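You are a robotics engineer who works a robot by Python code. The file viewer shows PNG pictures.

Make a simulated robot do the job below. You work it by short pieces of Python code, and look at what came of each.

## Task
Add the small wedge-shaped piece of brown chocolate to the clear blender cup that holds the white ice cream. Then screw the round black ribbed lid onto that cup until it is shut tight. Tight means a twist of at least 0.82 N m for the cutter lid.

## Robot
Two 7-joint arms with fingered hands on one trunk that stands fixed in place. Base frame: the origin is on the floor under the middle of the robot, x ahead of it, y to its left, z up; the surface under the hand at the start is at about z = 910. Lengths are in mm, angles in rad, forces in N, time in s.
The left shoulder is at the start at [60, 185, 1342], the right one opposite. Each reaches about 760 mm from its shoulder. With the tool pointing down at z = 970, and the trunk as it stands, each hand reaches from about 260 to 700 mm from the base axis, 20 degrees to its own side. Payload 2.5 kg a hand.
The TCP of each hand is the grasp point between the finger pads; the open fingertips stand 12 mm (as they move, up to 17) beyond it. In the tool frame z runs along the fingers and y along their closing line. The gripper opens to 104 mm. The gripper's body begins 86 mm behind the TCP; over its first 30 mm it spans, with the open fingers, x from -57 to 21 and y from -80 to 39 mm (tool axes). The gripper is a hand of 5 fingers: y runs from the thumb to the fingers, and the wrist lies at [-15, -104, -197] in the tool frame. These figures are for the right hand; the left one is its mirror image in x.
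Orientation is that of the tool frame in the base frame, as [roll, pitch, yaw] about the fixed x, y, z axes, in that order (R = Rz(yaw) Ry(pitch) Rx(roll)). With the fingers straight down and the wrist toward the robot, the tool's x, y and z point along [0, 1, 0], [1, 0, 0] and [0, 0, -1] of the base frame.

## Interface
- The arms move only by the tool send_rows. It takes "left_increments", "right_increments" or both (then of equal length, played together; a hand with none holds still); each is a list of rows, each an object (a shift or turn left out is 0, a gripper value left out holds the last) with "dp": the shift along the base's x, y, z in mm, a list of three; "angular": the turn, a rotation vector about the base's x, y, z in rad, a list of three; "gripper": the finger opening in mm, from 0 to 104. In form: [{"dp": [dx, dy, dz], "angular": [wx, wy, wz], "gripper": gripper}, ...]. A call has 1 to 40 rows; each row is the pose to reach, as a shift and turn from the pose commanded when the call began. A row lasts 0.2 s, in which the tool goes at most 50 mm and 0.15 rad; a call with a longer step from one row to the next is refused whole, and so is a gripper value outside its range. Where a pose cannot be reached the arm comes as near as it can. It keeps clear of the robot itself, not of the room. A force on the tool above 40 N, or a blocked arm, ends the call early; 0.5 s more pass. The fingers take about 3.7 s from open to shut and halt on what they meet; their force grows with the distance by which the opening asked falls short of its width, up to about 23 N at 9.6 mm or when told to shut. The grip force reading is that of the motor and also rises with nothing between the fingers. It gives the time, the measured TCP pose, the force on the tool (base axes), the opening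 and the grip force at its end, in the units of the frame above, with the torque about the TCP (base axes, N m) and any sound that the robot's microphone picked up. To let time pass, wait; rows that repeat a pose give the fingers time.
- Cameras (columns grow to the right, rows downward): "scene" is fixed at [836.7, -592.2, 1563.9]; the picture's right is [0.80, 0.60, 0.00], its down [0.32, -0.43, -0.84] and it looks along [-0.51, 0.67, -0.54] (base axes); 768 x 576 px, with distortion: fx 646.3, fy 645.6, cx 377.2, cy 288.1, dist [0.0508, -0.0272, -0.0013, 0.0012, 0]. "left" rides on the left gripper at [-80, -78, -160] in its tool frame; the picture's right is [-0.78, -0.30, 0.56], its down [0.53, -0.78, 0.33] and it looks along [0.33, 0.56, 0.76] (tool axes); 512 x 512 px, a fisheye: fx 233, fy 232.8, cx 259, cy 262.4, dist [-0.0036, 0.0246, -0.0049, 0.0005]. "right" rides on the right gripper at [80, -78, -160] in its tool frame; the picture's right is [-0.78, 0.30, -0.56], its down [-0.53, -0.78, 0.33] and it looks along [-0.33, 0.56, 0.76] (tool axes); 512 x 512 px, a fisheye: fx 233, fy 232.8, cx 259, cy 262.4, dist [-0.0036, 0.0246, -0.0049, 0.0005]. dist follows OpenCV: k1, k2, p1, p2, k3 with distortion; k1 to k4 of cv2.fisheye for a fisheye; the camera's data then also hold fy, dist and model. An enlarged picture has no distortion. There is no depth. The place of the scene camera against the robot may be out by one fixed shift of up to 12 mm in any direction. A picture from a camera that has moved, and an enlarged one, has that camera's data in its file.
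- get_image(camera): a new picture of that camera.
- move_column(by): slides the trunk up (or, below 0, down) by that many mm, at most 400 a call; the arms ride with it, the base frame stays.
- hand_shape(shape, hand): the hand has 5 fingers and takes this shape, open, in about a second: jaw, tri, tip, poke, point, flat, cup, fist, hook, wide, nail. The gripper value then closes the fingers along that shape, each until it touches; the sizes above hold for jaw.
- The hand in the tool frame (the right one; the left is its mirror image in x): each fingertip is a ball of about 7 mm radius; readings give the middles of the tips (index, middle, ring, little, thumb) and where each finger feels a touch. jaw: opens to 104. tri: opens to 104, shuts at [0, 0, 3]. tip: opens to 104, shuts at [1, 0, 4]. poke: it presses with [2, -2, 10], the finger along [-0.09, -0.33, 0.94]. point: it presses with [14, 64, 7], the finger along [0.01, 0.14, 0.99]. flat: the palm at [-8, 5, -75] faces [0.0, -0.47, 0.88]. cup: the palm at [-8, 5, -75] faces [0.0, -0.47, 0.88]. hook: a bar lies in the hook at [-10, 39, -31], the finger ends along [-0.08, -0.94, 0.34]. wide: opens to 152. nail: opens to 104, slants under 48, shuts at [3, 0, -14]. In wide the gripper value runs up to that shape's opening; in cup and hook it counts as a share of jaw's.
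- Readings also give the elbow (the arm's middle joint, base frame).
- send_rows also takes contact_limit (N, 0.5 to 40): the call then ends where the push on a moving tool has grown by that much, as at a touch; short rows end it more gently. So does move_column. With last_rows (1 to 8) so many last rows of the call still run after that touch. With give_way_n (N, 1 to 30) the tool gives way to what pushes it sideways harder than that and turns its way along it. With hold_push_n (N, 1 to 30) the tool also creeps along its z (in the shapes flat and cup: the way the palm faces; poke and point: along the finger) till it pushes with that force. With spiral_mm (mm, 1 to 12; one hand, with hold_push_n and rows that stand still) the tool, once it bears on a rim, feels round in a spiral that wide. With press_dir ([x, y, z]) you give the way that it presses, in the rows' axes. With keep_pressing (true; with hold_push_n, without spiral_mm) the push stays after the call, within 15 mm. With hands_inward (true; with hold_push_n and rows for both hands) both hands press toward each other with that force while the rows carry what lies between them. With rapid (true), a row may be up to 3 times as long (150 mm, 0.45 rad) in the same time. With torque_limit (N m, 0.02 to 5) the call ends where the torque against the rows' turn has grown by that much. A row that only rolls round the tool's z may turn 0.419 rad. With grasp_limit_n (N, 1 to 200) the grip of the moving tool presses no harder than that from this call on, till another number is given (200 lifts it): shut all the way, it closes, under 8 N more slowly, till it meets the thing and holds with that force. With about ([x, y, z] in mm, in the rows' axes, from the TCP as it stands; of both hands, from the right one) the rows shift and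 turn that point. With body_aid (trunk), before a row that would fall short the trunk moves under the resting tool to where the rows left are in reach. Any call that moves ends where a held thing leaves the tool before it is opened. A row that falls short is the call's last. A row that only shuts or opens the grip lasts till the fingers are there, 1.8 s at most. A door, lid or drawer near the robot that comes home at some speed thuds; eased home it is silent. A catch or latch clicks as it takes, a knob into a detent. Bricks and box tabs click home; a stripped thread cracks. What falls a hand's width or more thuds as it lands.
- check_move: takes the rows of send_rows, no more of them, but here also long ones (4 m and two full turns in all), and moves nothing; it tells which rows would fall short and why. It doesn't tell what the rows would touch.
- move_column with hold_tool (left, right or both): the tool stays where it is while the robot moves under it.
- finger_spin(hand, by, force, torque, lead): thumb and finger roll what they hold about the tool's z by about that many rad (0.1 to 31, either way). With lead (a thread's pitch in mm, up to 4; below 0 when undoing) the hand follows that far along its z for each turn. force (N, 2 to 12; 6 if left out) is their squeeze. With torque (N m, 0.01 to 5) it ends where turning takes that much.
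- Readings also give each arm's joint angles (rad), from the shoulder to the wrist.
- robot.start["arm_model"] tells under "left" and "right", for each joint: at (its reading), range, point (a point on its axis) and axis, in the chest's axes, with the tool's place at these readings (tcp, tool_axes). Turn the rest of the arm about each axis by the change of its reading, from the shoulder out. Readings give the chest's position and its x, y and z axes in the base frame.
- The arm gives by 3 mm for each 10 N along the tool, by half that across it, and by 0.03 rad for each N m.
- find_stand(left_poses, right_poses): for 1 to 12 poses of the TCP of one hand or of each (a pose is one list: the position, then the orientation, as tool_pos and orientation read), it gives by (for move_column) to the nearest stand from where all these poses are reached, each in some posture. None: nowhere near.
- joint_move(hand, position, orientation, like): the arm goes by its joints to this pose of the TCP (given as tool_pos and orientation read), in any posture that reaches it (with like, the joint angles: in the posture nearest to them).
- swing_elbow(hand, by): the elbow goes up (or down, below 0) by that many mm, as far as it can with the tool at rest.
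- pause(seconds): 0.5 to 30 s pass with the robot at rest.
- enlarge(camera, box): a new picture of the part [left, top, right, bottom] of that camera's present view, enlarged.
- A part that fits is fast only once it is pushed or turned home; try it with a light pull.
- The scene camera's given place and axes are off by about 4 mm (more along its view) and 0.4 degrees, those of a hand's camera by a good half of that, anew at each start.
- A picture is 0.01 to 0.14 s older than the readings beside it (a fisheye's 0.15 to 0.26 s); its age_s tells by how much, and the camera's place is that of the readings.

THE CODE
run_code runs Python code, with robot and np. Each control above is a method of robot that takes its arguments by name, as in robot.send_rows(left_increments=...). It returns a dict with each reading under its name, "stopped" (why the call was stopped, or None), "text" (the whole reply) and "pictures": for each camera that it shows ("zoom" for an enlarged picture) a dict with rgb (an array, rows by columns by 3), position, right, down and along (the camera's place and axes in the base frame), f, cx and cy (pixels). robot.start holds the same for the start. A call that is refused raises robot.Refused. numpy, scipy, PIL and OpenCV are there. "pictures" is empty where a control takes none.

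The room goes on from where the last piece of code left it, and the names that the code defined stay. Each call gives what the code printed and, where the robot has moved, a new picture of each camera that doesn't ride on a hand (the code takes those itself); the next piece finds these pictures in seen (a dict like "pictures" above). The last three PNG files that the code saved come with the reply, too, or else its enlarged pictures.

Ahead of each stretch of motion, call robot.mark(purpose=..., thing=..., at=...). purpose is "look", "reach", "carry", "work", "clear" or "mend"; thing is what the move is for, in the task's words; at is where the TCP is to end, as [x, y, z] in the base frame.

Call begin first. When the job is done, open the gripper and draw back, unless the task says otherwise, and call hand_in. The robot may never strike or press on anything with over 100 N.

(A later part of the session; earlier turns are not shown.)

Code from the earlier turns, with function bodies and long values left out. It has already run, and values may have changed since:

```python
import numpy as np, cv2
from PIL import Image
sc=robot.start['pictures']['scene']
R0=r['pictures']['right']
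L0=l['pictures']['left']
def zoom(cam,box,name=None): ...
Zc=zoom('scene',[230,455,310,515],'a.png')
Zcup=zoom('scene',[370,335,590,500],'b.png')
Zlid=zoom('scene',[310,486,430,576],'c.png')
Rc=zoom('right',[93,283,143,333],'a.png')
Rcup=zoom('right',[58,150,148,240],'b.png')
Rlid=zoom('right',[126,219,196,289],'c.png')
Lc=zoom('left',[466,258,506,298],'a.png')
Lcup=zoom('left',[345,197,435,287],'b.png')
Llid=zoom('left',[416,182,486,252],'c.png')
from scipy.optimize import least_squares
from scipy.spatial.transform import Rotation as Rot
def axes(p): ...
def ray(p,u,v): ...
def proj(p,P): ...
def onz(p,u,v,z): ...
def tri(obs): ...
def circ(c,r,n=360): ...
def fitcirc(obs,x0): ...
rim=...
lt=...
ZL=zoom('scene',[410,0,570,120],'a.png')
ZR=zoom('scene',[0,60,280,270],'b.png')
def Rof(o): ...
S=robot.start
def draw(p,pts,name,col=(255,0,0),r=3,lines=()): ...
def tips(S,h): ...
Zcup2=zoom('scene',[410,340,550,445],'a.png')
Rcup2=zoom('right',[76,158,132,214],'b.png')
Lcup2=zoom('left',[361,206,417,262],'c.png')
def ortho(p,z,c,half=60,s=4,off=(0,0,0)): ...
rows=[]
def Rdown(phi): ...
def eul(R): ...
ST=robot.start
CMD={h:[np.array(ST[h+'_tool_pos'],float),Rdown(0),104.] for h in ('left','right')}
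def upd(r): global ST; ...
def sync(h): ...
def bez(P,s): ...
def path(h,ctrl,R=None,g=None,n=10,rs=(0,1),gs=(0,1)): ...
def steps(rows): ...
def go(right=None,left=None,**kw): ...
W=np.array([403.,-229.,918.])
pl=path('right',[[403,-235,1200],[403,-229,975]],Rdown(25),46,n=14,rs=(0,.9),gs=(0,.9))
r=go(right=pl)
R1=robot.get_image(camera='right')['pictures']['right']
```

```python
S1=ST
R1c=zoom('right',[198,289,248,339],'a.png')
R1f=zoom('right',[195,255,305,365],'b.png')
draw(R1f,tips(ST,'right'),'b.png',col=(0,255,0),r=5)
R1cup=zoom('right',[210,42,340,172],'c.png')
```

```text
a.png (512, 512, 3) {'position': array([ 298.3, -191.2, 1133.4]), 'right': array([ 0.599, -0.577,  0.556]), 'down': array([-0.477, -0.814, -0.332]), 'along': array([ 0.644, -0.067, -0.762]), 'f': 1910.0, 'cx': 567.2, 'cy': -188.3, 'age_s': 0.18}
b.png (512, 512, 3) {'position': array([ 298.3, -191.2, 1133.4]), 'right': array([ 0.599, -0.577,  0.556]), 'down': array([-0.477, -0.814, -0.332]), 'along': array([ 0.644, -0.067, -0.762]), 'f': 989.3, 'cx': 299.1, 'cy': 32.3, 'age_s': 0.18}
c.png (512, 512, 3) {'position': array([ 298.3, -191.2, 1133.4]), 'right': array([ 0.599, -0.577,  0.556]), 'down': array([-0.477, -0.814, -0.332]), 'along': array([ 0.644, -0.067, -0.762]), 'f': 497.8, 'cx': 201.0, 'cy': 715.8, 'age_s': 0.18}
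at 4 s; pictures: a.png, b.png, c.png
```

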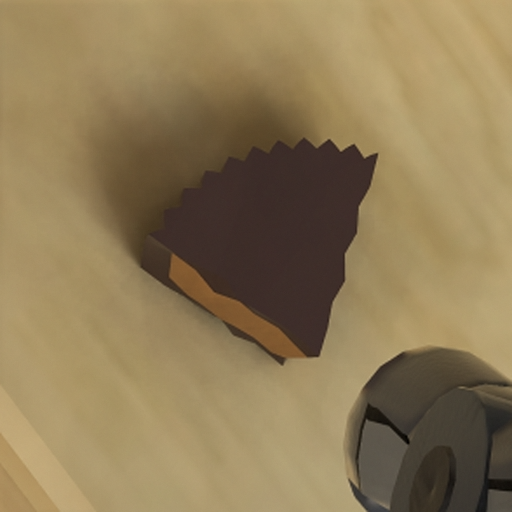

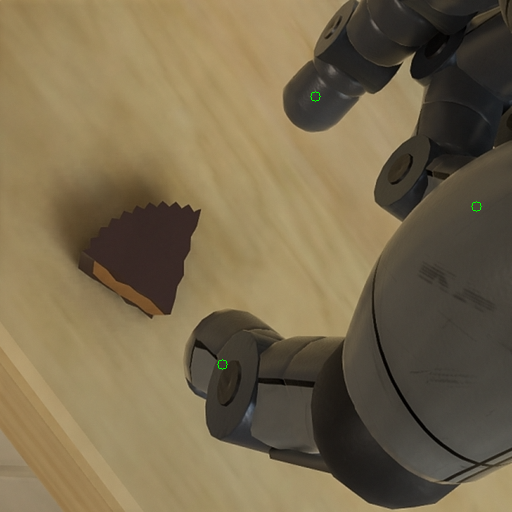

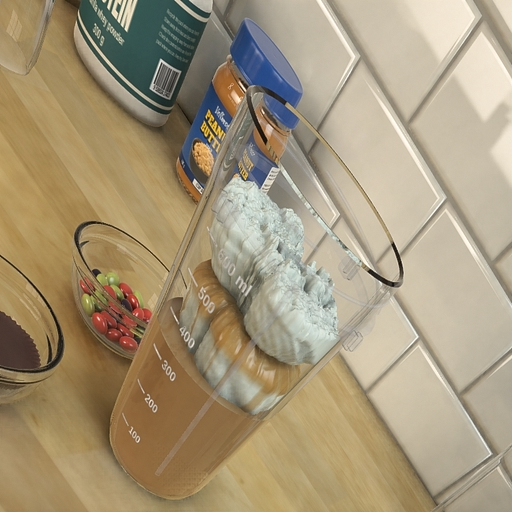

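```python
CAL={c:np.zeros(6) for c in 'srl'}
def cor(p,c,cal=None):
    x=(cal or CAL)[c];M=axes(p);M2=M@Rot.from_rotvec(x[3:]).as_matrix()
    q=dict(p);q['position']=p['position']+M@x[:3];q['right'],q['down'],q['along']=M2.T;return q
PTS=dict(apex=[('s',Zc,281,322),('r',Rc,320,281),('l',Lc,290,239),('r',R1c,320,356)],
 A=[('s',Zc,480,342),('r',Rc,325,200),('l',Lc,180,208),('r',R1c,378,153)],
 B=[('s',Zc,374,176),('r',Rc,226,269),('l',Lc,231,288),('r',R1c,149,235)],
 apexb=[('s',Zc,290,381),('r',R1c,283,365)],
 lidhub=[('s',Zlid,397,437),('r',Rlid,288.5,243),('l',Llid,216,263.5)],
 lidtop=[('s',Zlid,397,419),('r',Rlid,291.5,239),('l',Llid,219,260)],
 tab=[('r',Rcup2,413,380),('l',Lcup2,441,200),('r',R1cup,353,341)])
KNOWN=[('r',R1f,311,103,tips(S1,'right')[0],1.),('r',R1f,219,367,tips(S1,'right')[4],1.5),
 ('s',ZL,549,421,tips(S,'left')[0],1.5),('s',ZL,150,336,tips(S,'left')[4],1.5),('s',ZR,271,454,tips(S,'right')[3],1.5),('s',ZR,346,505,tips(S,'right')[2],2.5)]
CIR=dict(rim=([583,-51,1075,47],[('s',)+rim[0],('r',)+rim[1],('l',)+rim[2],('r',R1cup,[(254,88),(250,103),(262,138),(400,266),(394,285),(370,270),(290,107),(393,246)]),
   ('r',Rcup2,[(220,130),(104,210),(438,275),(315,352),(130,157),(170,303),(405,328)]),('l',Lcup2,[(265,109),(48,272),(433,230),(215,404),(100,178),(385,150),(100,373),(395,327)])]),
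  lid=([577,-250,964,47.5],[('s',)+lt[0],('r',)+lt[1],('l',)+lt[2]]))
def BA():
    global CAL
    names=list(PTS);cn=list(CIR)
    x0=np.concatenate([CAL[c] for c in 'srl']+[tri([o[1:] for o in PTS[n]])[0] for n in names]+[CIR[n][0] for n in cn])
    def res(x):
        cal={c:x[6*i:6*i+6] for i,c in enumerate('srl')};out=[]
        out+=list(cal['s']/np.array([7,7,9,.007,.007,.007]))
        for c in 'rl': out+=list(cal[c]/np.array([2,2,3,.004,.004,.004]))
        for i,n in enumerate(names):
            X=x[18+3*i:21+3*i]
            for c,p,u,v in PTS[n]:
                o,d=ray(cor(p,c,cal),u,v);out+=list(np.cross(d,X-o)/(0.3+0.0008*np.linalg.norm(X-o)))
        for c,p,u,v,X,s in KNOWN:
            o,d=ray(cor(p,c,cal),u,v);out+=list(np.cross(d,X-o)/s)
        k=18+3*len(names)
        for i,n in enumerate(cn):
            y=x[k+4*i:k+4*i+4]
            for c,p,pts in CIR[n][1]:
                pc=cor(p,c,cal)
                for u,v in pts:
                    o,d=ray(pc,u,v);q=o+d*(y[2]-o[2])/d[2];e=q[:2]-y[:2];rr=np.linalg.norm(e);e=np.append(e/rr,0)
                    nn=np.cross(d,[-e[1],e[0],0]);nn/=np.linalg.norm(nn)
                    out.append((rr-y[3])*abs(nn@e)/(0.5+0.001*np.linalg.norm(q-o)))
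        return np.array(out)
    s=least_squares(res,x0,x_scale='jac',loss='soft_l1');x=s.x
    sd=np.sqrt(np.diag(np.linalg.inv(s.jac.T@s.jac)))
    CAL={c:x[6*i:6*i+6] for i,c in enumerate('srl')};out={}
    print(CAL,'rms',np.sqrt(np.mean(s.fun**2)),np.abs(s.fun).max())
    for i,n in enumerate(names): out[n]=x[18+3*i:21+3*i];print(n,out[n],sd[18+3*i:21+3*i])
    k=18+3*len(names)
    for i,n in enumerate(cn): out[n]=x[k+4*i:k+4*i+4];print(n,out[n],sd[k+4*i:k+4*i+4])
    return out
G=BA()
for n in ('apex','A','B'): print(n,(G[n]-ST['right_tool_pos'])@Rof(ST['right_orientation']))
```

```text
{'s': array([ 4.63 , -4.496, -5.398, -0.005,  0.002, -0.006]), 'r': array([ 0.443, -1.025,  0.11 , -0.004, -0.   , -0.   ]), 'l': array([-0.009, -1.24 ,  1.581,  0.001, -0.001, -0.004])} rms 0.3298992646464896 1.7223474752289774
apex [ 397.482 -242.767  920.168] [1.394 0.83  1.972]
A [ 420.175 -229.181  920.067] [1.432 0.835 1.892]
B [ 389.57  -218.262  920.068] [1.369 0.825 2.014]
apexb [ 397.915 -242.95   909.337] [1.451 0.868 2.112]
lidhub [ 580.887 -250.092  956.625] [1.595 1.061 1.808]
lidtop [ 580.661 -250.15   961.245] [1.585 1.048 1.781]
tab [ 577.306 -104.428 1052.785] [1.441 1.02  1.311]
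rim [ 586.218  -50.596 1074.632   47.08 ] [1.271 0.986 1.134 0.221]
lid [ 581.105 -250.197  961.377   48.048] [1.57  0.991 1.691 0.322]
apex [ -8.187 -10.328  53.086]
A [-5.487 15.983 53.087]
B [17.363 -7.121 53.123]
at 4 s; pictures: none, as the robot has not moved
```

```python
def brief(r,hs=('right',)):
    print('t',r['clock'],'stopped:',r['stopped'])
    for h in hs:
        print(h,{k[len(h)+1:]:v for k,v in r.items() if k.startswith(h)})
    for k,v in r.items():
        if not k.startswith(('left','right','chest','trunk')) and k not in ('text','pictures','clock','stopped'): print(k,':',v)
CMD['right'][0]=np.array(ST['right_tool_pos'])
W=np.array([405.3,-228.8,921.5])
robot.mark(purpose='reach',thing='wedge-shaped piece of brown chocolate',at=W.tolist())
r=go(right=path('right',[[405.3,-228.8,930]],g=39,n=4));brief(r)
CMD['right'][0]=np.array(ST['right_tool_pos'])
r=go(right=path('right',[W],n=3),contact_limit=3);brief(r)
R2f=zoom('right',[215,265,305,355],'a.png')
Z2=zoom('scene',[220,440,320,515],'b.png')
```

```text
t 5.4 stopped: None
right {'tool_pos': [405.1, -228.9, 931.0], 'orientation': [-3.14, 0.0, 2.008], 'contact_force': [0.6, 0.2, -0.8], 'ft_torque': [-0.02, 0.02, 0.0], 'finger_gap': 39.0, 'grasp_force': 0.1, 'shape': 'tip', 'fingertips': [[-0.2, 26.4, 3.8], [-8.8, -4.3, -46.5], [-24.9, -7.8, -54.8], [-37.3, -8.5, -61.4], [-0.1, -26.7, 3.3]], 'joint angles': [0.332, 1.121, -0.89, 1.859, 0.757, -0.625, 0.363], 'elbow': [115.5, -419.5, 1224.3], "joints allow a turn about the tool's z of": [1.92, -0.175]}
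t 6.3 stopped: None
right {'tool_pos': [406.0, -228.1, 923.2], 'orientation': [-3.14, 0.0, 2.008], 'contact_force': [0.2, -0.5, 0.1], 'ft_torque': [0.0, 0.0, 0.01], 'finger_gap': 38.9, 'grasp_force': 0.1, 'shape': 'tip', 'fingertips': [[0.8, 25.9, 3.6], [-8.8, -4.3, -46.5], [-24.9, -7.8, -54.8], [-36.1, -8.0, -61.8], [-0.1, -26.7, 3.3]], 'touch': [[3.5, 28.7, 11.1], None, None, None, None], 'joint angles': [0.354, 1.11, -0.934, 1.834, 0.738, -0.6, 0.38], 'elbow': [118.0, -421.1, 1218.9], "joints allow a turn about the tool's z of": [2.443, -0.175]}
a.png (512, 512, 3) {'position': array([ 300.7, -187. , 1082.5]), 'right': array([ 0.598, -0.577,  0.556]), 'down': array([-0.476, -0.814, -0.333]), 'along': array([ 0.644, -0.066, -0.762]), 'f': 1233.0, 'cx': 249.8, 'cy': -13.7, 'age_s': 0.166}
b.png (576, 768, 3) {'position': array([ 836.7, -592.2, 1563.9]), 'right': array([0.797, 0.603, 0.   ]), 'down': array([ 0.324, -0.428, -0.844]), 'along': array([-0.509,  0.673, -0.537]), 'f': 4982.6, 'cx': 1207.1, 'cy': -1167.6, 'age_s': 0.047}
at 6 s; pictures: scene, a.png, b.png
```

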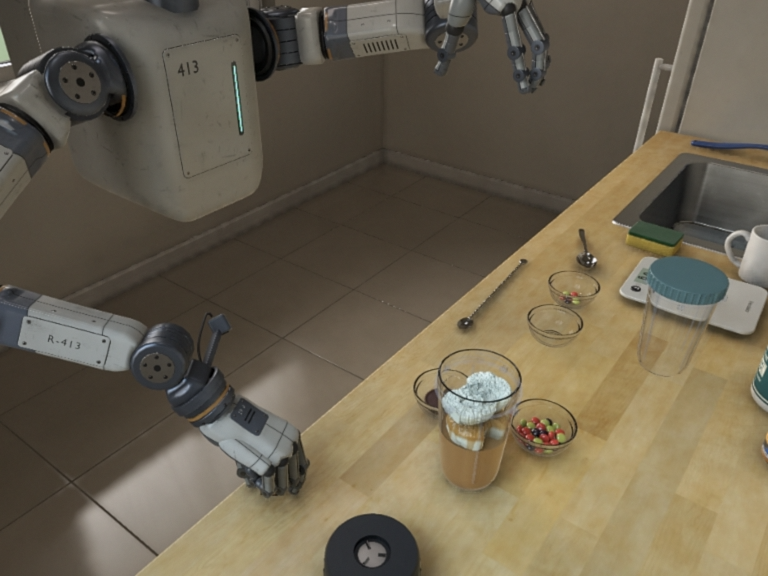

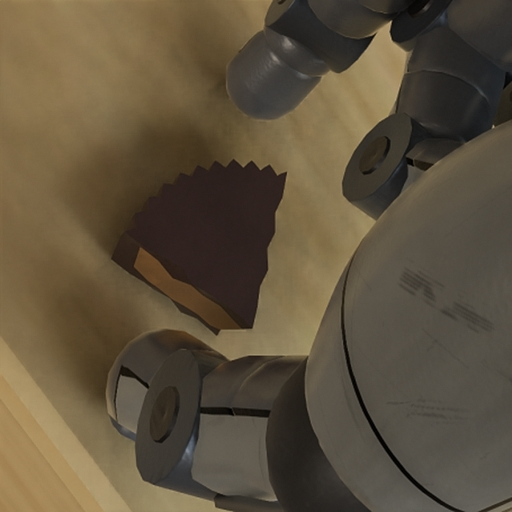

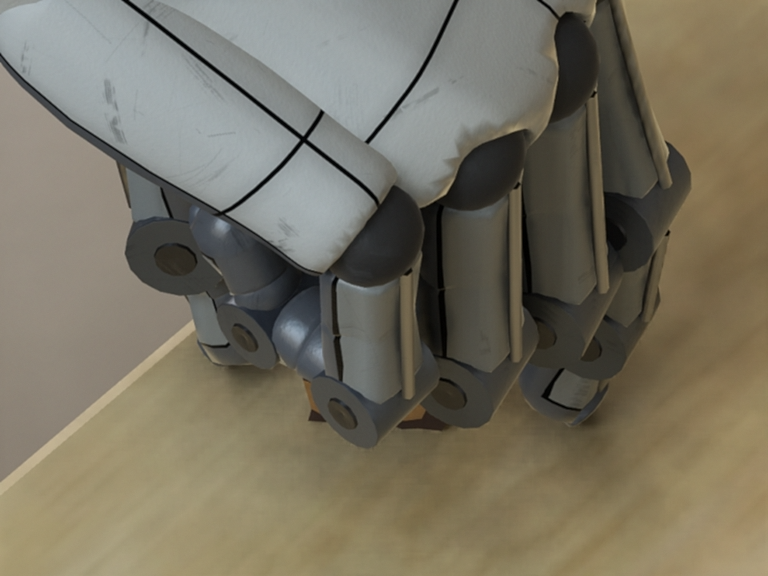

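```python
PTS['apex'].append(('r',R2f,252,328));PTS['A'].append(('r',R2f,287,172));PTS['B'].append(('r',R2f,122,234));PTS['apexb'].append(('r',R2f,217,335))
for n in ('apex','A','B'): print(n,(onz(cor(R2f,'r'),*PTS[n][-1][2:],921.5)-ST['right_tool_pos'])@Rof(ST['right_orientation']))
r=upd(robot.send_rows(right_increments=[{'gripper':14},{'gripper':14},{'gripper':14}],grasp_limit_n=5));brief(r)
CMD['right'][2]=14
R3f=zoom('right',[215,265,305,355],'a.png')
```

```text
apex [ -9.581 -13.045   1.721]
A [-6.942 13.267  1.679]
B [ 16.199 -10.373   1.717]
t 7.6 stopped: None
right {'tool_pos': [405.9, -227.8, 922.7], 'orientation': [-3.14, 0.0, 2.008], 'contact_force': [1.1, 0.0, 0.2], 'mean force': [0.06, 0.06, 0.95], 'ft_torque': [0.0, -0.04, -0.01], 'finger_gap': 22.0, 'grasp_force': 3.4, 'shape': 'tip', 'fingertips': [[0.2, 16.0, 3.0], [-7.3, -2.2, -53.2], [-24.7, -5.5, -61.7], [-35.4, -6.3, -67.2], [0.4, -17.0, 1.6]], 'touch': [[0.0, 12.3, 4.8], None, None, None, [-1.5, -10.2, 2.0]], 'joint angles': [0.353, 1.108, -0.934, 1.833, 0.737, -0.6, 0.38], 'elbow': [116.6, -420.5, 1218.6], "joints allow a turn about the tool's z of": [2.443, -0.175]}
a.png (512, 512, 3) {'position': array([ 300.5, -186.8, 1082. ]), 'right': array([ 0.598, -0.577,  0.556]), 'down': array([-0.476, -0.814, -0.333]), 'along': array([ 0.645, -0.066, -0.761]), 'f': 1233.0, 'cx': 249.8, 'cy': -13.7, 'age_s': 0.179}
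at 8 s; pictures: scene, a.png
```

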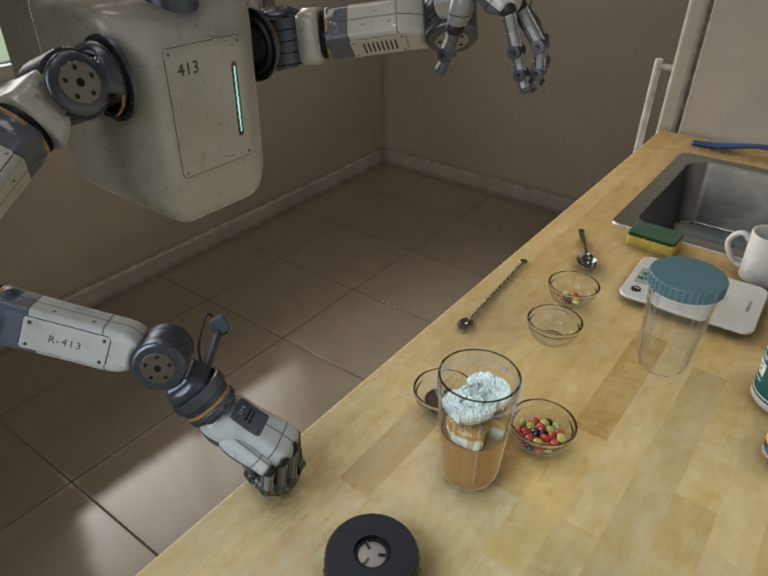

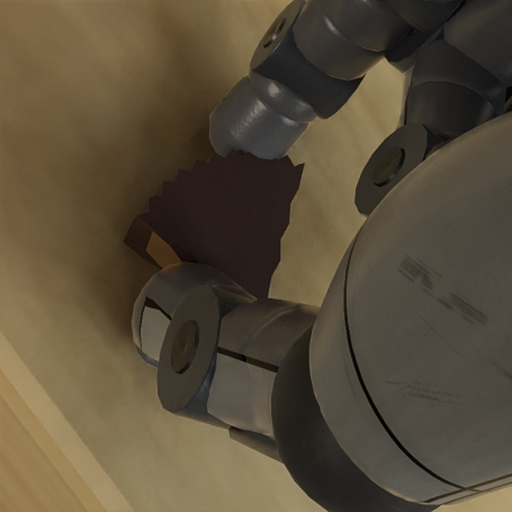

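```python
CMD['right'][0]=np.array([405.5,-228.3,922.3])
T=[583,-46,1071]
pl=path('right',[[405.5,-228.3,1060],[470,-165,1190],[583,-46,1170],T],n=15)
for row in pl[0]:
    p=CMD['right'][0]+row['dp'];print(p,round(np.hypot(p[0]-586,p[1]+50.6)))
print(steps(pl[0]));c=robot.check_move(right_increments=pl[0]);print(c['text'])
assert steps(pl[0])[0]<50 and 'every row' in c['text']
robot.mark(purpose='carry',thing='wedge-shaped piece of brown chocolate',at=T)
r=go(right=pl);brief(r)
R4=robot.get_image(camera='right')['pictures']['right'];S4=ST
R4f=zoom('right',[175,225,345,395],'a.png')
Z4=zoom('scene',[380,290,560,425],'b.png')
```

```text
[ 405.546 -228.255  928.312] 253
[ 406.217 -227.593  945.978] 252
[ 408.961 -224.877  973.998] 248
[ 415.693 -218.168 1009.74 ] 239
[ 428.119 -205.69  1049.052] 221
[ 446.982 -186.6   1086.648] 194
[ 471.489 -161.606 1117.134] 159
[ 499.219 -133.127 1136.363] 120
[ 526.639 -104.789 1142.563] 80
[ 550.15   -80.359 1136.771] 47
[ 567.26   -62.502 1122.413] 22
[ 577.368  -51.916 1104.263] 9
[ 581.785  -47.278 1087.21 ] 5
[ 582.92   -46.084 1075.27 ] 5
[ 583.  -46. 1071.] 5
(np.float64(46.41878302778788), np.float64(0.0))
every row is in reach
right fingertips at the last pose, as now bent (base frame): [[597.0, -38.0, 1067.0], [583.0, -53.0, 1123.0], [588.0, -70.0, 1131.0], [591.0, -80.0, 1137.0], [567.0, -52.0, 1068.0]]
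t 11.0 stopped: None
right {'tool_pos': [582.4, -43.3, 1067.4], 'orientation': [-3.14, 0.002, 2.008], 'contact_force': [0.3, 0.4, 0.1], 'ft_torque': [0.0, 0.01, 0.0], 'finger_gap': 21.5, 'grasp_force': 3.3, 'shape': 'tip', 'fingertips': [[0.2, 16.0, 3.0], [-8.0, -4.5, -54.2], [-24.7, -5.5, -61.7], [-35.4, -6.3, -67.2], [-0.3, -18.1, 3.2]], 'touch': [[-0.7, 10.6, 2.1], None, None, None, [-1.3, -9.9, 2.3]], 'joint angles': [1.058, 0.342, -0.976, 1.279, 0.794, -1.161, 0.309], 'elbow': [291.4, -261.9, 1223.0], "joints allow a turn about the tool's z of": [1.571, -0.873]}
a.png (512, 512, 3) {'position': array([ 478.5,   -3.8, 1230.4]), 'right': array([ 0.598, -0.577,  0.557]), 'down': array([-0.477, -0.814, -0.332]), 'along': array([ 0.644, -0.067, -0.762]), 'f': 593.8, 'cx': 252.6, 'cy': 106.2, 'age_s': 0.168}
b.png (576, 768, 3) {'position': array([ 836.7, -592.2, 1563.9]), 'right': array([0.797, 0.603, 0.   ]), 'down': array([ 0.324, -0.428, -0.844]), 'along': array([-0.509,  0.673, -0.537]), 'f': 2759.6, 'cx': -10.3, 'cy': -8.4, 'age_s': 0.015}
at 11 s; pictures: scene, a.png, b.png
```

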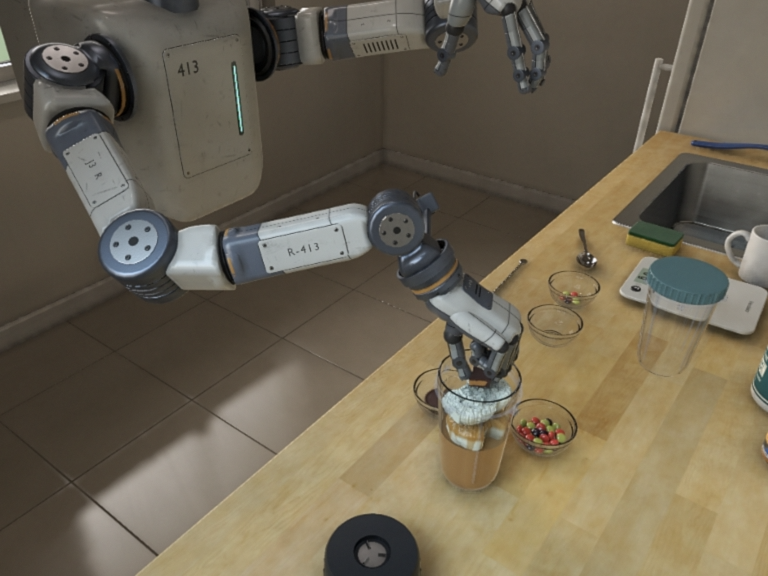

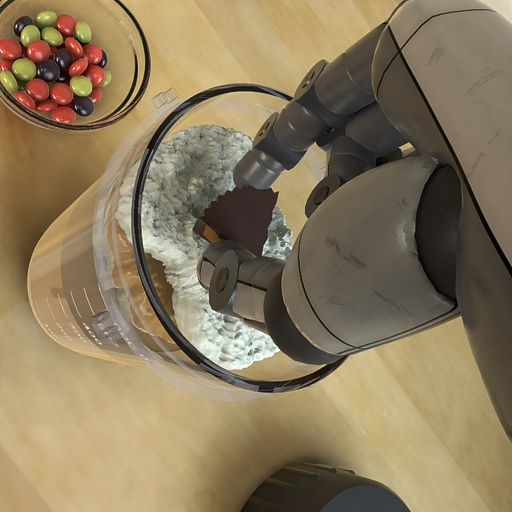

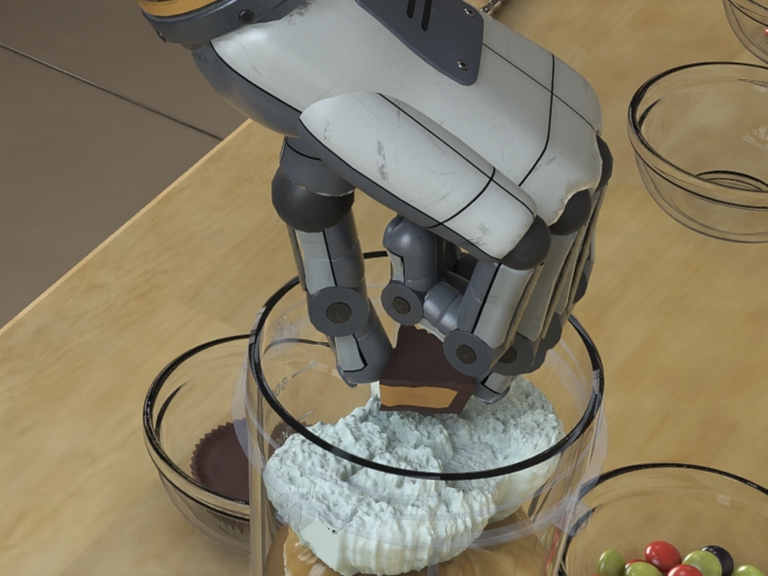

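```python
robot.mark(purpose='clear',thing='wedge-shaped piece of brown chocolate',at=[578,-190,1140])
r=upd(robot.send_rows(right_increments=[{'gripper':38},{'gripper':38}]));brief(r)
CMD['right'][2]=38
R5f=zoom('right',[175,225,345,395],'a.png')
Z5=zoom('scene',[380,290,560,425],'b.png')
R5lid=zoom('right',[225,365,355,495],'c.png')
```

```text
t 12.5 stopped: None
right {'tool_pos': [582.4, -43.6, 1067.5], 'orientation': [-3.14, 0.002, 2.008], 'contact_force': [0.2, 0.3, 0.4], 'mean force': [-0.28, 0.05, 0.05], 'ft_torque': [0.0, -0.01, -0.02], 'finger_gap': 39.9, 'grasp_force': 0.1, 'shape': 'tip', 'fingertips': [[0.7, 26.0, 4.1], [-9.5, -4.0, -48.1], [-24.0, -6.9, -56.3], [-36.4, -7.4, -62.7], [0.7, -27.6, 3.2]], 'joint angles': [1.058, 0.342, -0.976, 1.281, 0.794, -1.161, 0.311], 'elbow': [291.4, -261.9, 1223.0], "joints allow a turn about the tool's z of": [1.571, -0.873]}
a.png (512, 512, 3) {'position': array([ 478.5,   -4.1, 1230.5]), 'right': array([ 0.597, -0.577,  0.557]), 'down': array([-0.477, -0.814, -0.332]), 'along': array([ 0.645, -0.068, -0.761]), 'f': 593.8, 'cx': 252.6, 'cy': 106.2, 'age_s': 0.163}
b.png (576, 768, 3) {'position': array([ 836.7, -592.2, 1563.9]), 'right': array([0.797, 0.603, 0.   ]), 'down': array([ 0.324, -0.428, -0.844]), 'along': array([-0.509,  0.673, -0.537]), 'f': 2759.6, 'cx': -10.3, 'cy': -8.4, 'age_s': 0.044}
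c.png (512, 512, 3) {'position': array([ 478.5,   -4.1, 1230.5]), 'right': array([ 0.597, -0.577,  0.557]), 'down': array([-0.477, -0.814, -0.332]), 'along': array([ 0.645, -0.068, -0.761]), 'f': 437.6, 'cx': 156.0, 'cy': -207.9, 'age_s': 0.163}
at 13 s; pictures: scene, a.png, b.png, c.png
```

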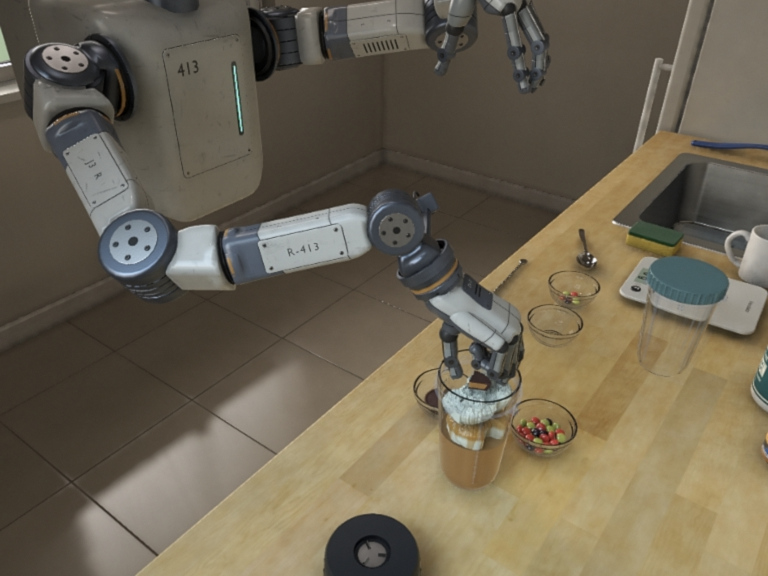

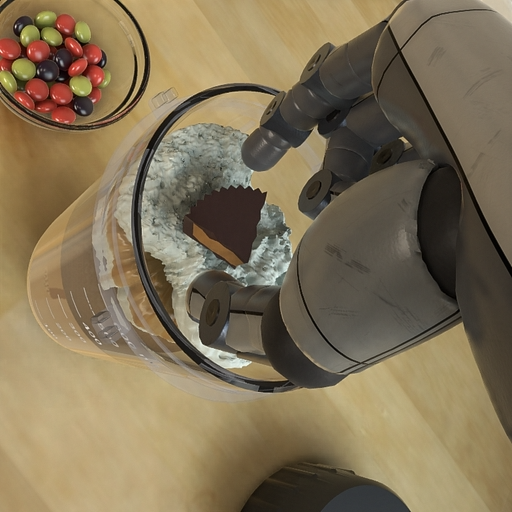

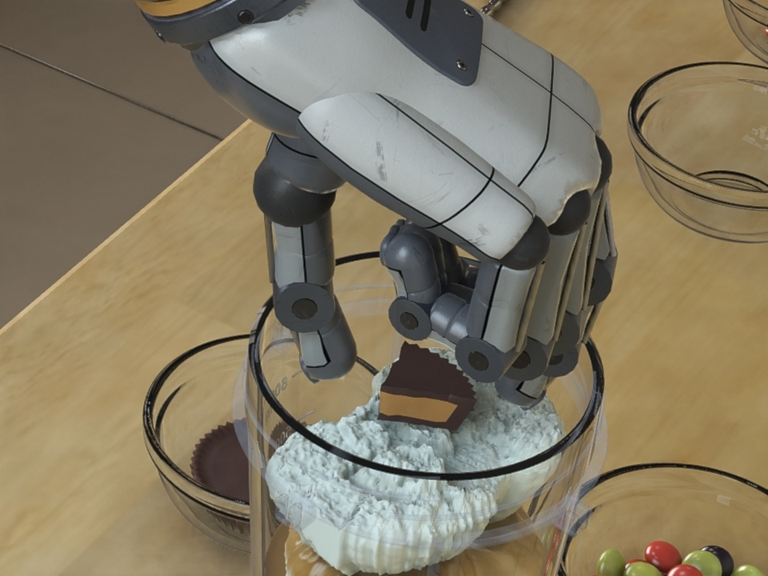

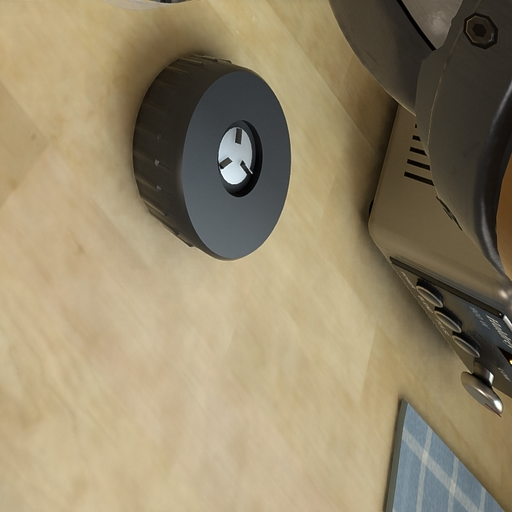

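```python
def tcp_cam(h='right'):
    p=robot.get_image(camera=h)['pictures'][h]
    return np.array(p['position'])-Rof(ST[h+'_orientation'])@np.array([80 if h=='right' else -80,-78,-160.]),p
PTS['wA']=[('s',Z5,476,400),('r',R5f,267,192)]
PTS['wapex']=[('s',Z5,380,390),('r',R5f,249,262)]
PTS['wapexb']=[('s',Z5,378,420),('r',R5f,234,268)]
PTS['wB']=[('s',Z5,403,343),('r',R5f,187,214)]
PTS['lidhub'].append(('r',R5lid,235.5,155.5));PTS['lidtop'].append(('r',R5lid,240,158.5))
CIR['rim'][1].append(('r',R5f,[(235,88),(137,215),(260,386),(160,130),(165,320),(210,368),(195,99)]))
CIR['rim'][1].append(('s',Z5,[(253,355),(598,385),(440,476),(320,440),(560,445)]))
CIR['lid'][1].append(('r',R5lid,[(291,160),(181,170),(275,97),(272,231),(200,100)]))
G=BA()
print('lid base',fitcirc([(cor(R5lid,'r'),[(133,155),(143,103),(143,198),(170,63)]),(cor(Rlid,'r'),[(270,398),(180,370),(140,322),(330,385)]),(cor(Llid,'l'),[(190,372),(120,353),(250,363),(93,318)])],[581,-250,911,52]))
for u,v in ((369,230),(396,120),(388,258)): print(onz(cor(R5lid,'r'),u,v,915))
L5=zoom('left',[361,200,421,260],'c.png')
draw(cor(R5lid,'r'),[],'a.png',lines=[circ(G['lid'][:3],G['lid'][3]),circ([*G['lid'][:2],911],52)])
draw(cor(Zlid,'s'),[],'b.png',lines=[circ(G['lid'][:3],G['lid'][3]),circ([*G['lid'][:2],940],53)])
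```

```text
{'s': array([ 3.539, -4.996, -6.856, -0.007,  0.005, -0.006]), 'r': array([ 0.585, -0.055,  0.867, -0.002,  0.002,  0.003]), 'l': array([ 0.015, -1.899,  1.63 ,  0.005, -0.002, -0.002])} rms 0.4560836922672145 1.65150007038805
apex [ 398.736 -243.422  920.064] [1.254 0.865 1.519]
A [ 421.511 -229.905  920.12 ] [1.273 0.865 1.482]
B [ 390.798 -218.926  919.677] [1.248 0.85  1.552]
apexb [ 399.01  -243.514  909.362] [1.364 0.888 1.67 ]
lidhub [ 582.232 -251.469  957.812] [1.262 1.037 1.394]
lidtop [ 581.857 -251.522  962.408] [1.262 1.024 1.38 ]
tab [ 579.017 -105.657 1052.699] [1.233 1.042 1.25 ]
wA [ 602.319  -46.55  1064.367] [1.137 0.963 1.283]
wapex [ 579.501  -58.974 1064.543] [1.125 0.968 1.327]
wapexb [ 579.752  -59.863 1054.135] [1.105 0.956 1.299]
wB [ 573.14   -33.913 1061.673] [1.167 0.948 1.493]
rim [ 587.866  -51.974 1075.001   47.052] [0.988 0.894 1.048 0.187]
lid [ 582.351 -251.505  962.41    48.008] [1.264 0.967 1.286 0.276]
lid base (array([ 582.424, -251.265,  913.046,   52.235]), np.float64(0.9577086452484664))
[ 653.139 -450.996  915.   ]
[ 752.684 -450.454  915.   ]
[ 651.856 -482.264  915.   ]
c.png (512, 512, 3) {'position': array([ 379.4,   47. , 1519.5]), 'right': array([-0.298, -0.776, -0.555]), 'down': array([-0.776,  0.535, -0.332]), 'along': array([ 0.555,  0.332, -0.762]), 'f': 1321.9, 'cx': -618.5, 'cy': 480.7, 'age_s': 0.181}
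at 13 s; pictures: c.png, a.png, b.png
```

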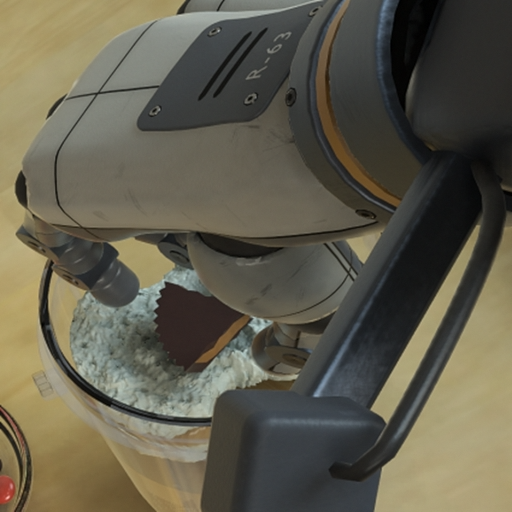

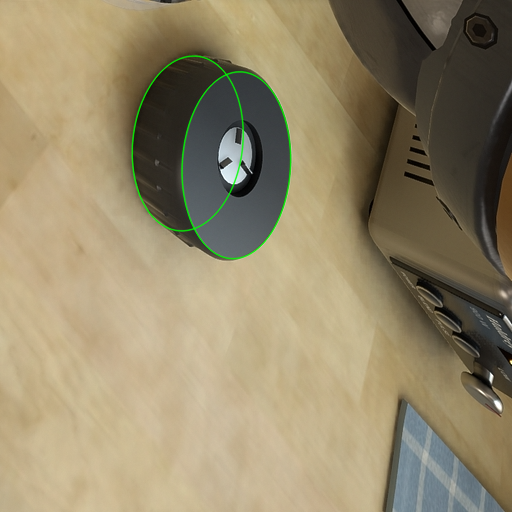

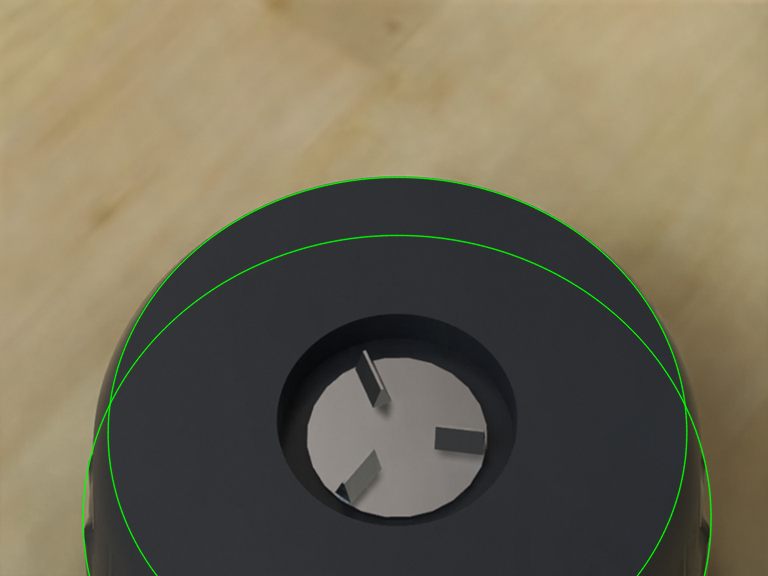

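```python
CUP=np.array([587.,-51.5]);LID=np.array([582.,-251.])
def sil(p,u,v,c):
    o,d=ray(p,u,v);t=(np.array(c)-o[:2])@d[:2]/(d[:2]@d[:2]);q=o+t*d;return round(q[2],1),round(np.linalg.norm(q[:2]-c),1)
for uv in [(241,250),(243,340),(247,440),(500,280),(475,370),(453,450)]: print(uv,sil(cor(Zcup,'s'),*uv,G['rim'][:2]))
def Rside(a,tilt):
    a=np.radians(a);R=np.array([[0,-np.sin(a),np.cos(a)],[0,np.cos(a),np.sin(a)],[-1,0,0.]])
    return R@Rot.from_euler('y',np.radians(tilt)).as_matrix()
RL=Rside(-65,8);print(RL)
PLg=np.array([*CUP,1020.])+RL[:,2]*5
PLpre=PLg-RL[:,2]*85+[0,0,10]
print(PLg,PLpre,'wrist',PLg+RL@[15,-104,-197],PLpre+RL@[15,-104,-197],'cam',PLg+RL@[-80,-78,-160])
n=20
pL=path('left',[[480,170,1200],PLpre-RL[:,2]*90+[0,0,30],PLpre],RL,None,n=n,rs=(0,.92))
pR=path('right',[[583,-46,1170],[580,-150,1170],[580,-247,1140],[580,-247,1010]],Rdown(25),None,n=n)
print(steps(pL[0]),steps(pR[0]))
print(robot.check_move(left_increments=pL[0],right_increments=pR[0])['text'])
for a,b in zip(pL[0],pR[0]):
    Rl=Rot.from_rotvec(a['angular']).as_matrix()@CMD['left'][1];pl_=CMD['left'][0]+a['dp'];pr=CMD['right'][0]+b['dp']
    print(pl_.round(),(pl_+Rl@[15,-104,-197]).round(),(pl_+Rl@[-80,-78,-160]).round(),'|',pr.round(),(pr+Rdown(25)@[80,-78,-160]).round())
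print(robot.find_stand(left_poses=[PLg.tolist()+eul(RL)],right_poses=[[580,-247,938]+eul(Rdown(25)),[585,-48,1110]+eul(Rdown(60)),[590,-48,1085]+eul(Rdown(-45))])['text'])
```

```text
(241, 250) (np.float64(1018.2), np.float64(44.4))
(243, 340) (np.float64(974.4), np.float64(41.2))
(247, 440) (np.float64(922.7), np.float64(36.6))
(500, 280) (np.float64(1022.4), np.float64(45.2))
(475, 370) (np.float64(977.6), np.float64(41.7))
(453, 450) (np.float64(935.4), np.float64(38.5))
[[-0.059  0.906  0.419]
 [ 0.126  0.423 -0.897]
 [-0.99   0.    -0.139]]
[ 589.093  -55.987 1019.304] [ 553.52    20.299 1041.134] wrist [ 411.509   78.757 1031.867] [ 375.936  155.044 1053.697] cam [ 456.145   44.556 1120.793]
(np.float64(29.44556939595155), np.float64(0.1264435824578631)) (np.float64(24.459856830870912), np.float64(0.0))
every row is in reach
left fingertips at the last pose, as now bent (base frame): [[607.0, 43.0, 1046.0], [607.0, 44.0, 1029.0], [605.0, 50.0, 1013.0], [594.0, 68.0, 1001.0], [500.0, -5.0, 1041.0]]
right fingertips at the last pose, as now bent (base frame): [[603.0, -234.0, 1005.0], [580.0, -255.0, 1057.0], [585.0, -271.0, 1065.0], [588.0, -281.0, 1072.0], [555.0, -257.0, 1006.0]]
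[ 459.  127. 1356.] [ 355.  144. 1553.] [ 381.   49. 1517.] | [ 583.  -46. 1073.] [ 478.   -6. 1233.]
[ 461.  130. 1348.] [ 355.  152. 1543.] [ 382.   55. 1510.] | [ 583.  -46. 1080.] [ 478.   -7. 1240.]
[ 463.  133. 1334.] [ 354.  163. 1527.] [ 383.   66. 1499.] | [ 583.  -48. 1091.] [ 478.   -8. 1251.]
[ 465.  136. 1315.] [ 354.  177. 1504.] [ 384.   79. 1483.] | [ 583.  -51. 1104.] [ 478.  -12. 1264.]
[ 469.  139. 1292.] [ 353.  193. 1475.] [ 386.   94. 1463.] | [ 583.  -58. 1117.] [ 478.  -18. 1277.]
[ 474.  140. 1267.] [ 352.  209. 1441.] [ 388.  110. 1439.] | [ 582.  -69. 1130.] [ 478.  -29. 1290.]
[ 479.  139. 1239.] [ 351.  222. 1402.] [ 390.  125. 1412.] | [ 582.  -84. 1140.] [ 478.  -44. 1300.]
[ 486.  136. 1211.] [ 351.  233. 1360.] [ 392.  139. 1382.] | [ 582. -102. 1146.] [ 477.  -63. 1306.]
[ 493.  129. 1183.] [ 351.  239. 1316.] [ 394.  149. 1350.] | [ 581. -124. 1149.] [ 477.  -85. 1309.]
[ 500.  120. 1156.] [ 352.  241. 1272.] [ 396.  157. 1318.] | [ 581. -148. 1146.] [ 476. -108. 1306.]
[ 508.  109. 1132.] [ 353.  237. 1229.] [ 399.  161. 1285.] | [ 581. -171. 1139.] [ 476. -132. 1299.]
[ 516.   96. 1110.] [ 355.  229. 1189.] [ 401.  161. 1254.] | [ 580. -193. 1128.] [ 476. -153. 1288.]
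[ 523.   82. 1092.] [ 358.  218. 1153.] [ 404.  158. 1226.] | [ 580. -211. 1112.] [ 476. -172. 1272.]
[ 531.   68. 1077.] [ 361.  205. 1122.] [ 407.  153. 1201.] | [ 580. -225. 1094.] [ 476. -186. 1254.]
[ 537.   55. 1064.] [ 364.  192. 1097.] [ 410.  147. 1180.] | [ 580. -236. 1074.] [ 476. -196. 1234.]
[ 543.   43. 1055.] [ 367.  179. 1078.] [ 413.  139. 1164.] | [ 580. -242. 1054.] [ 476. -202. 1214.]
[ 547.   33. 1049.] [ 371.  169. 1065.] [ 415.  133. 1153.] | [ 580. -245. 1037.] [ 476. -206. 1197.]
[ 551.   26. 1044.] [ 373.  161. 1057.] [ 418.  127. 1146.] | [ 580. -247. 1022.] [ 475. -207. 1182.]
[ 553.   22. 1042.] [ 375.  157. 1054.] [ 420.  122. 1143.] | [ 580. -247. 1013.] [ 475. -207. 1173.]
[ 554.   20. 1041.] [ 376.  155. 1054.] [ 421.  121. 1143.] | [ 580. -247. 1010.] [ 475. -207. 1170.]
by: -100.0
at 13 s; pictures: scene
```

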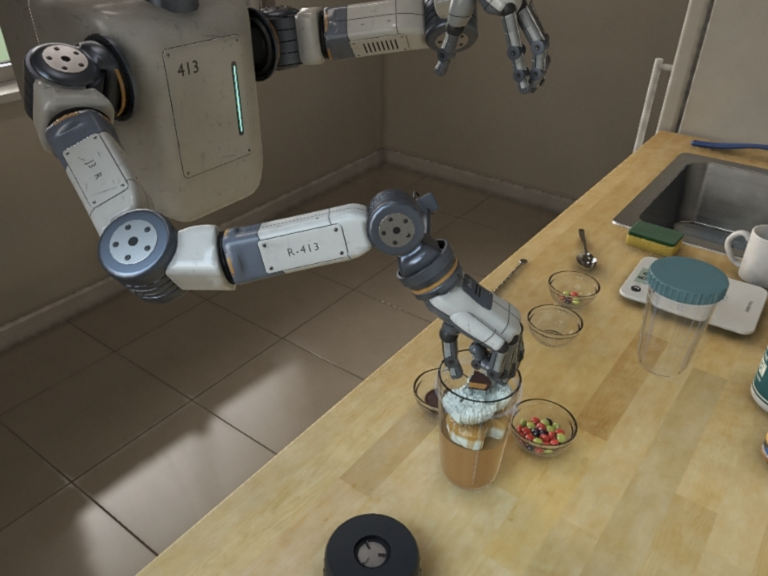

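```python
AM=robot.start['arm_model']
def fk(h,q,chest):
    m=AM[h];R=np.eye(3);t=np.zeros(3);pts=[]
    for i in range(7):
        a=np.array(m['axis'][i]);a=a/np.linalg.norm(a);p=np.array(m['point'][i]);pts.append(R@p+t+chest)
        Ri=Rot.from_rotvec(a*(q[i]-m['at'][i])).as_matrix();t=t+R@(p-Ri@p);R=R@Ri
    return R@np.array(m['tcp'])+t+chest,R@np.array(m['tool_axes']).T,pts
print(fk('right',ST['right_joint angles'],np.array(ST['chest position']))[0],ST['right_tool_pos'],ST['chest position'])
def ik(h,p,R,q0,chest):
    lo,hi=np.array(AM[h]['range']).T
    def f(q):
        a,b,_=fk(h,q,chest);return np.concatenate([a-p,300*Rot.from_matrix(b@R.T).as_rotvec(),0.3*(q-q0)])
    s=least_squares(f,np.clip(q0,lo+.01,hi-.01),bounds=(lo,hi));return s.x,np.linalg.norm(s.fun[:6])
for dz in (0,-50,-100):
    ch=np.array(ST['chest position'])+[0,0,dz]
    for phi in (70,60,50,-40,-50):
        q,e=ik('right',np.array([*CUP,1088]),Rdown(phi),np.array(ST['right_joint angles']),ch);print(dz,phi,q,round(e,1))
for phi in (65,60,55,50,-40,-45,-50):
    print(phi,robot.find_stand(right_poses=[[*CUP,1088]+eul(Rdown(phi))])['text'], robot.check_move(right_increments=[{'dp':(np.array([*CUP,1088])-CMD['right'][0]).tolist(),'angular':[0,0,np.radians(phi-25)]}])['text'][:150])
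print(robot.find_stand(left_poses=[PLg.tolist()+eul(RL)])['text'],robot.find_stand(right_poses=[[580,-247,938]+eul(Rdown(25))])['text'])
```

```text
[ 581.542  -42.607 1069.52 ] [582.4, -43.6, 1067.5] [-0.8, 0.9, 1342.2]
0 70 [ 1.201  0.184 -0.741  0.719  1.27  -1.33  -0.936] 0.0
0 60 [ 1.147  0.26  -0.802  0.916  1.223 -1.25  -0.657] 0.0
0 50 [ 1.12   0.315 -0.862  1.06   1.142 -1.187 -0.379] 0.0
0 -40 [ 1.164  0.027 -1.027  1.036  0.288 -1.705  1.414] 0.0
0 -50 [ 1.212 -0.051 -1.047  0.884  0.293 -1.747  1.55 ] 0.0
-50 70 [ 1.283  0.196 -0.733  0.76   1.281 -1.416 -0.865] 0.0
-50 60 [ 1.233  0.266 -0.786  0.948  1.235 -1.344 -0.597] 0.0
-50 50 [ 1.207  0.317 -0.838  1.089  1.159 -1.289 -0.334] 0.0
-50 -40 [ 1.257  0.028 -1.     1.065  0.336 -1.798  1.375] 0.0
-50 -50 [ 1.302 -0.047 -1.018  0.917  0.33  -1.84   1.507] 0.0
-100 70 [ 1.385  0.183 -0.715  0.737  1.288 -1.498 -0.825] 0.0
-100 60 [ 1.334  0.253 -0.764  0.93   1.248 -1.433 -0.562] 0.0
-100 50 [ 1.307  0.302 -0.811  1.073  1.178 -1.385 -0.309] 0.0
-100 -40 [ 1.366  0.017 -0.979  1.049  0.388 -1.87   1.335] 0.0
-100 -50 [ 1.41  -0.058 -0.999  0.899  0.375 -1.907  1.463] 0.0
65 by: 0.0 every row is in reach
right fingertips at the last pose, as now bent (base frame): [[597.0, -26.0, 1083.0], [593.0, -57.0, 1135.0], [607.0, -66.0, 114
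60 by: 0.0 every row is in reach
right fingertips at the last pose, as now bent (base frame): [[599.0, -27.0, 1083.0], [592.0, -58.0, 1135.0], [605.0, -68.0, 114
55 by: 0.0 every row is in reach
right fingertips at the last pose, as now bent (base frame): [[601.0, -29.0, 1083.0], [591.0, -58.0, 1135.0], [603.0, -69.0, 114
50 by: 0.0 every row is in reach
right fingertips at the last pose, as now bent (base frame): [[603.0, -30.0, 1083.0], [591.0, -59.0, 1135.0], [602.0, -71.0, 114
-40 by: 0.0 every row is in reach
right fingertips at the last pose, as now bent (base frame): [[606.0, -67.0, 1083.0], [578.0, -54.0, 1135.0], [566.0, -65.0, 114
-45 by: 0.0 every row is in reach
right fingertips at the last pose, as now bent (base frame): [[605.0, -68.0, 1083.0], [577.0, -53.0, 1135.0], [564.0, -63.0, 114
-50 by: 0.0 every row is in reach
right fingertips at the last pose, as now bent (base frame): [[603.0, -70.0, 1083.0], [577.0, -53.0, 1135.0], [563.0, -61.0, 114
by: -100.0 by: -200.0
at 13 s; pictures: scene
```

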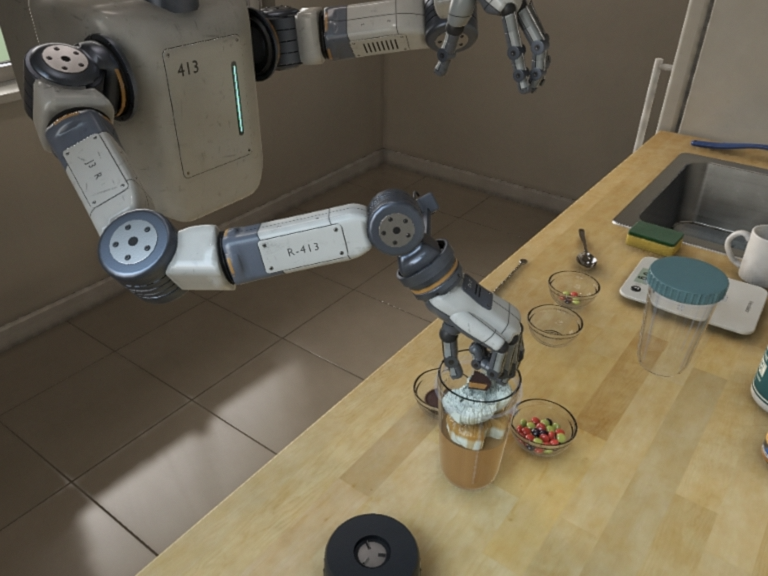

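```python
def chk(h,p,R):
    row={'dp':(np.array(p)-CMD[h][0]).tolist(),'angular':Rot.from_matrix(R@CMD[h][1].T).as_rotvec().tolist()}
    return robot.check_move(**{h+'_increments':[row]})['text']
ch=np.array(ST['chest position'])
print(chk('left',PLg,RL));q,e=ik('left',PLg,RL,np.array([.5,.3,-.8,1.2,0,0,0.]),ch);print(q,e,fk('left',q,ch)[2][3])
for phi in (40,25,10,0):
    print(phi,chk('right',[580,-247,935],Rdown(phi))[:200]);print(ik('right',np.array([580,-247,935]),Rdown(phi),np.array(ST['right_joint angles']),ch))
for phi in (70,75,80,-55,-60): print(phi,chk('right',[*CUP,1088],Rdown(phi))[:200])
```

```text
every row is in reach
left fingertips at the last pose, as now bent (base frame): [[642.0, -34.0, 1025.0], [643.0, -32.0, 1008.0], [641.0, -26.0, 991.0], [629.0, -8.0, 979.0], [536.0, -82.0, 1019.0]]
[ 0.461  0.102 -0.705  1.028  0.831  0.123  1.04 ] 0.0013438154186642857 [ 193.034  200.416 1107.358]
40 every row is in reach
right fingertips at the last pose, as now bent (base frame): [[599.0, -229.0, 930.0], [582.0, -255.0, 982.0], [591.0, -268.0, 990.0], [597.0, -277.0, 997.0], [559.0, -263.0, 931.
(array([ 0.876,  0.466, -0.614,  0.624,  1.3  , -0.95 , -0.987]), np.float64(0.0026742615787848385))
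25 every row is in reach
right fingertips at the last pose, as now bent (base frame): [[603.0, -234.0, 930.0], [580.0, -255.0, 982.0], [585.0, -271.0, 990.0], [588.0, -281.0, 997.0], [555.0, -257.0, 931.
(array([ 0.802,  0.573, -0.775,  0.89 ,  1.17 , -0.794, -0.449]), np.float64(0.0012835414051274436))
10 every row is in reach
right fingertips at the last pose, as now bent (base frame): [[605.0, -241.0, 930.0], [577.0, -255.0, 982.0], [578.0, -271.0, 990.0], [579.0, -282.0, 997.0], [553.0, -250.0, 931.
(array([ 0.791,  0.624, -0.897,  1.041,  0.896, -0.745,  0.124]), np.float64(0.0004396104625299359))
0 every row is in reach
right fingertips at the last pose, as now bent (base frame): [[605.0, -245.0, 930.0], [575.0, -254.0, 982.0], [573.0, -270.0, 990.0], [572.0, -281.0, 997.0], [552.0, -245.0, 931.
(array([ 0.772,  0.611, -0.895,  1.1  ,  0.683, -0.804,  0.443]), np.float64(0.0002694384562161877))
70 every row is in reach
right fingertips at the last pose, as now bent (base frame): [[595.0, -25.0, 1083.0], [593.0, -57.0, 1135.0], [608.0, -64.0, 1143.0], [618.0, -69.0, 1150.0], [577.0, -75.0, 1084.
75 every row is in reach
right fingertips at the last pose, as now bent (base frame): [[593.0, -25.0, 1083.0], [594.0, -56.0, 1135.0], [609.0, -62.0, 1143.0], [619.0, -66.0, 1150.0], [579.0, -76.0, 1084.
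80 every row is in reach
right fingertips at the last pose, as now bent (base frame): [[591.0, -24.0, 1083.0], [595.0, -55.0, 1135.0], [610.0, -60.0, 1143.0], [621.0, -63.0, 1150.0], [582.0, -76.0, 1084.
-55 every row is in reach
right fingertips at the last pose, as now bent (base frame): [[601.0, -71.0, 1083.0], [577.0, -52.0, 1135.0], [562.0, -59.0, 1143.0], [553.0, -65.0, 1150.0], [571.0, -28.0, 1084.
-60 every row is in reach
right fingertips at the last pose, as now bent (base frame): [[599.0, -72.0, 1083.0], [577.0, -51.0, 1135.0], [562.0, -57.0, 1143.0], [552.0, -62.0, 1150.0], [573.0, -27.0, 1084.
at 13 s; pictures: scene
```

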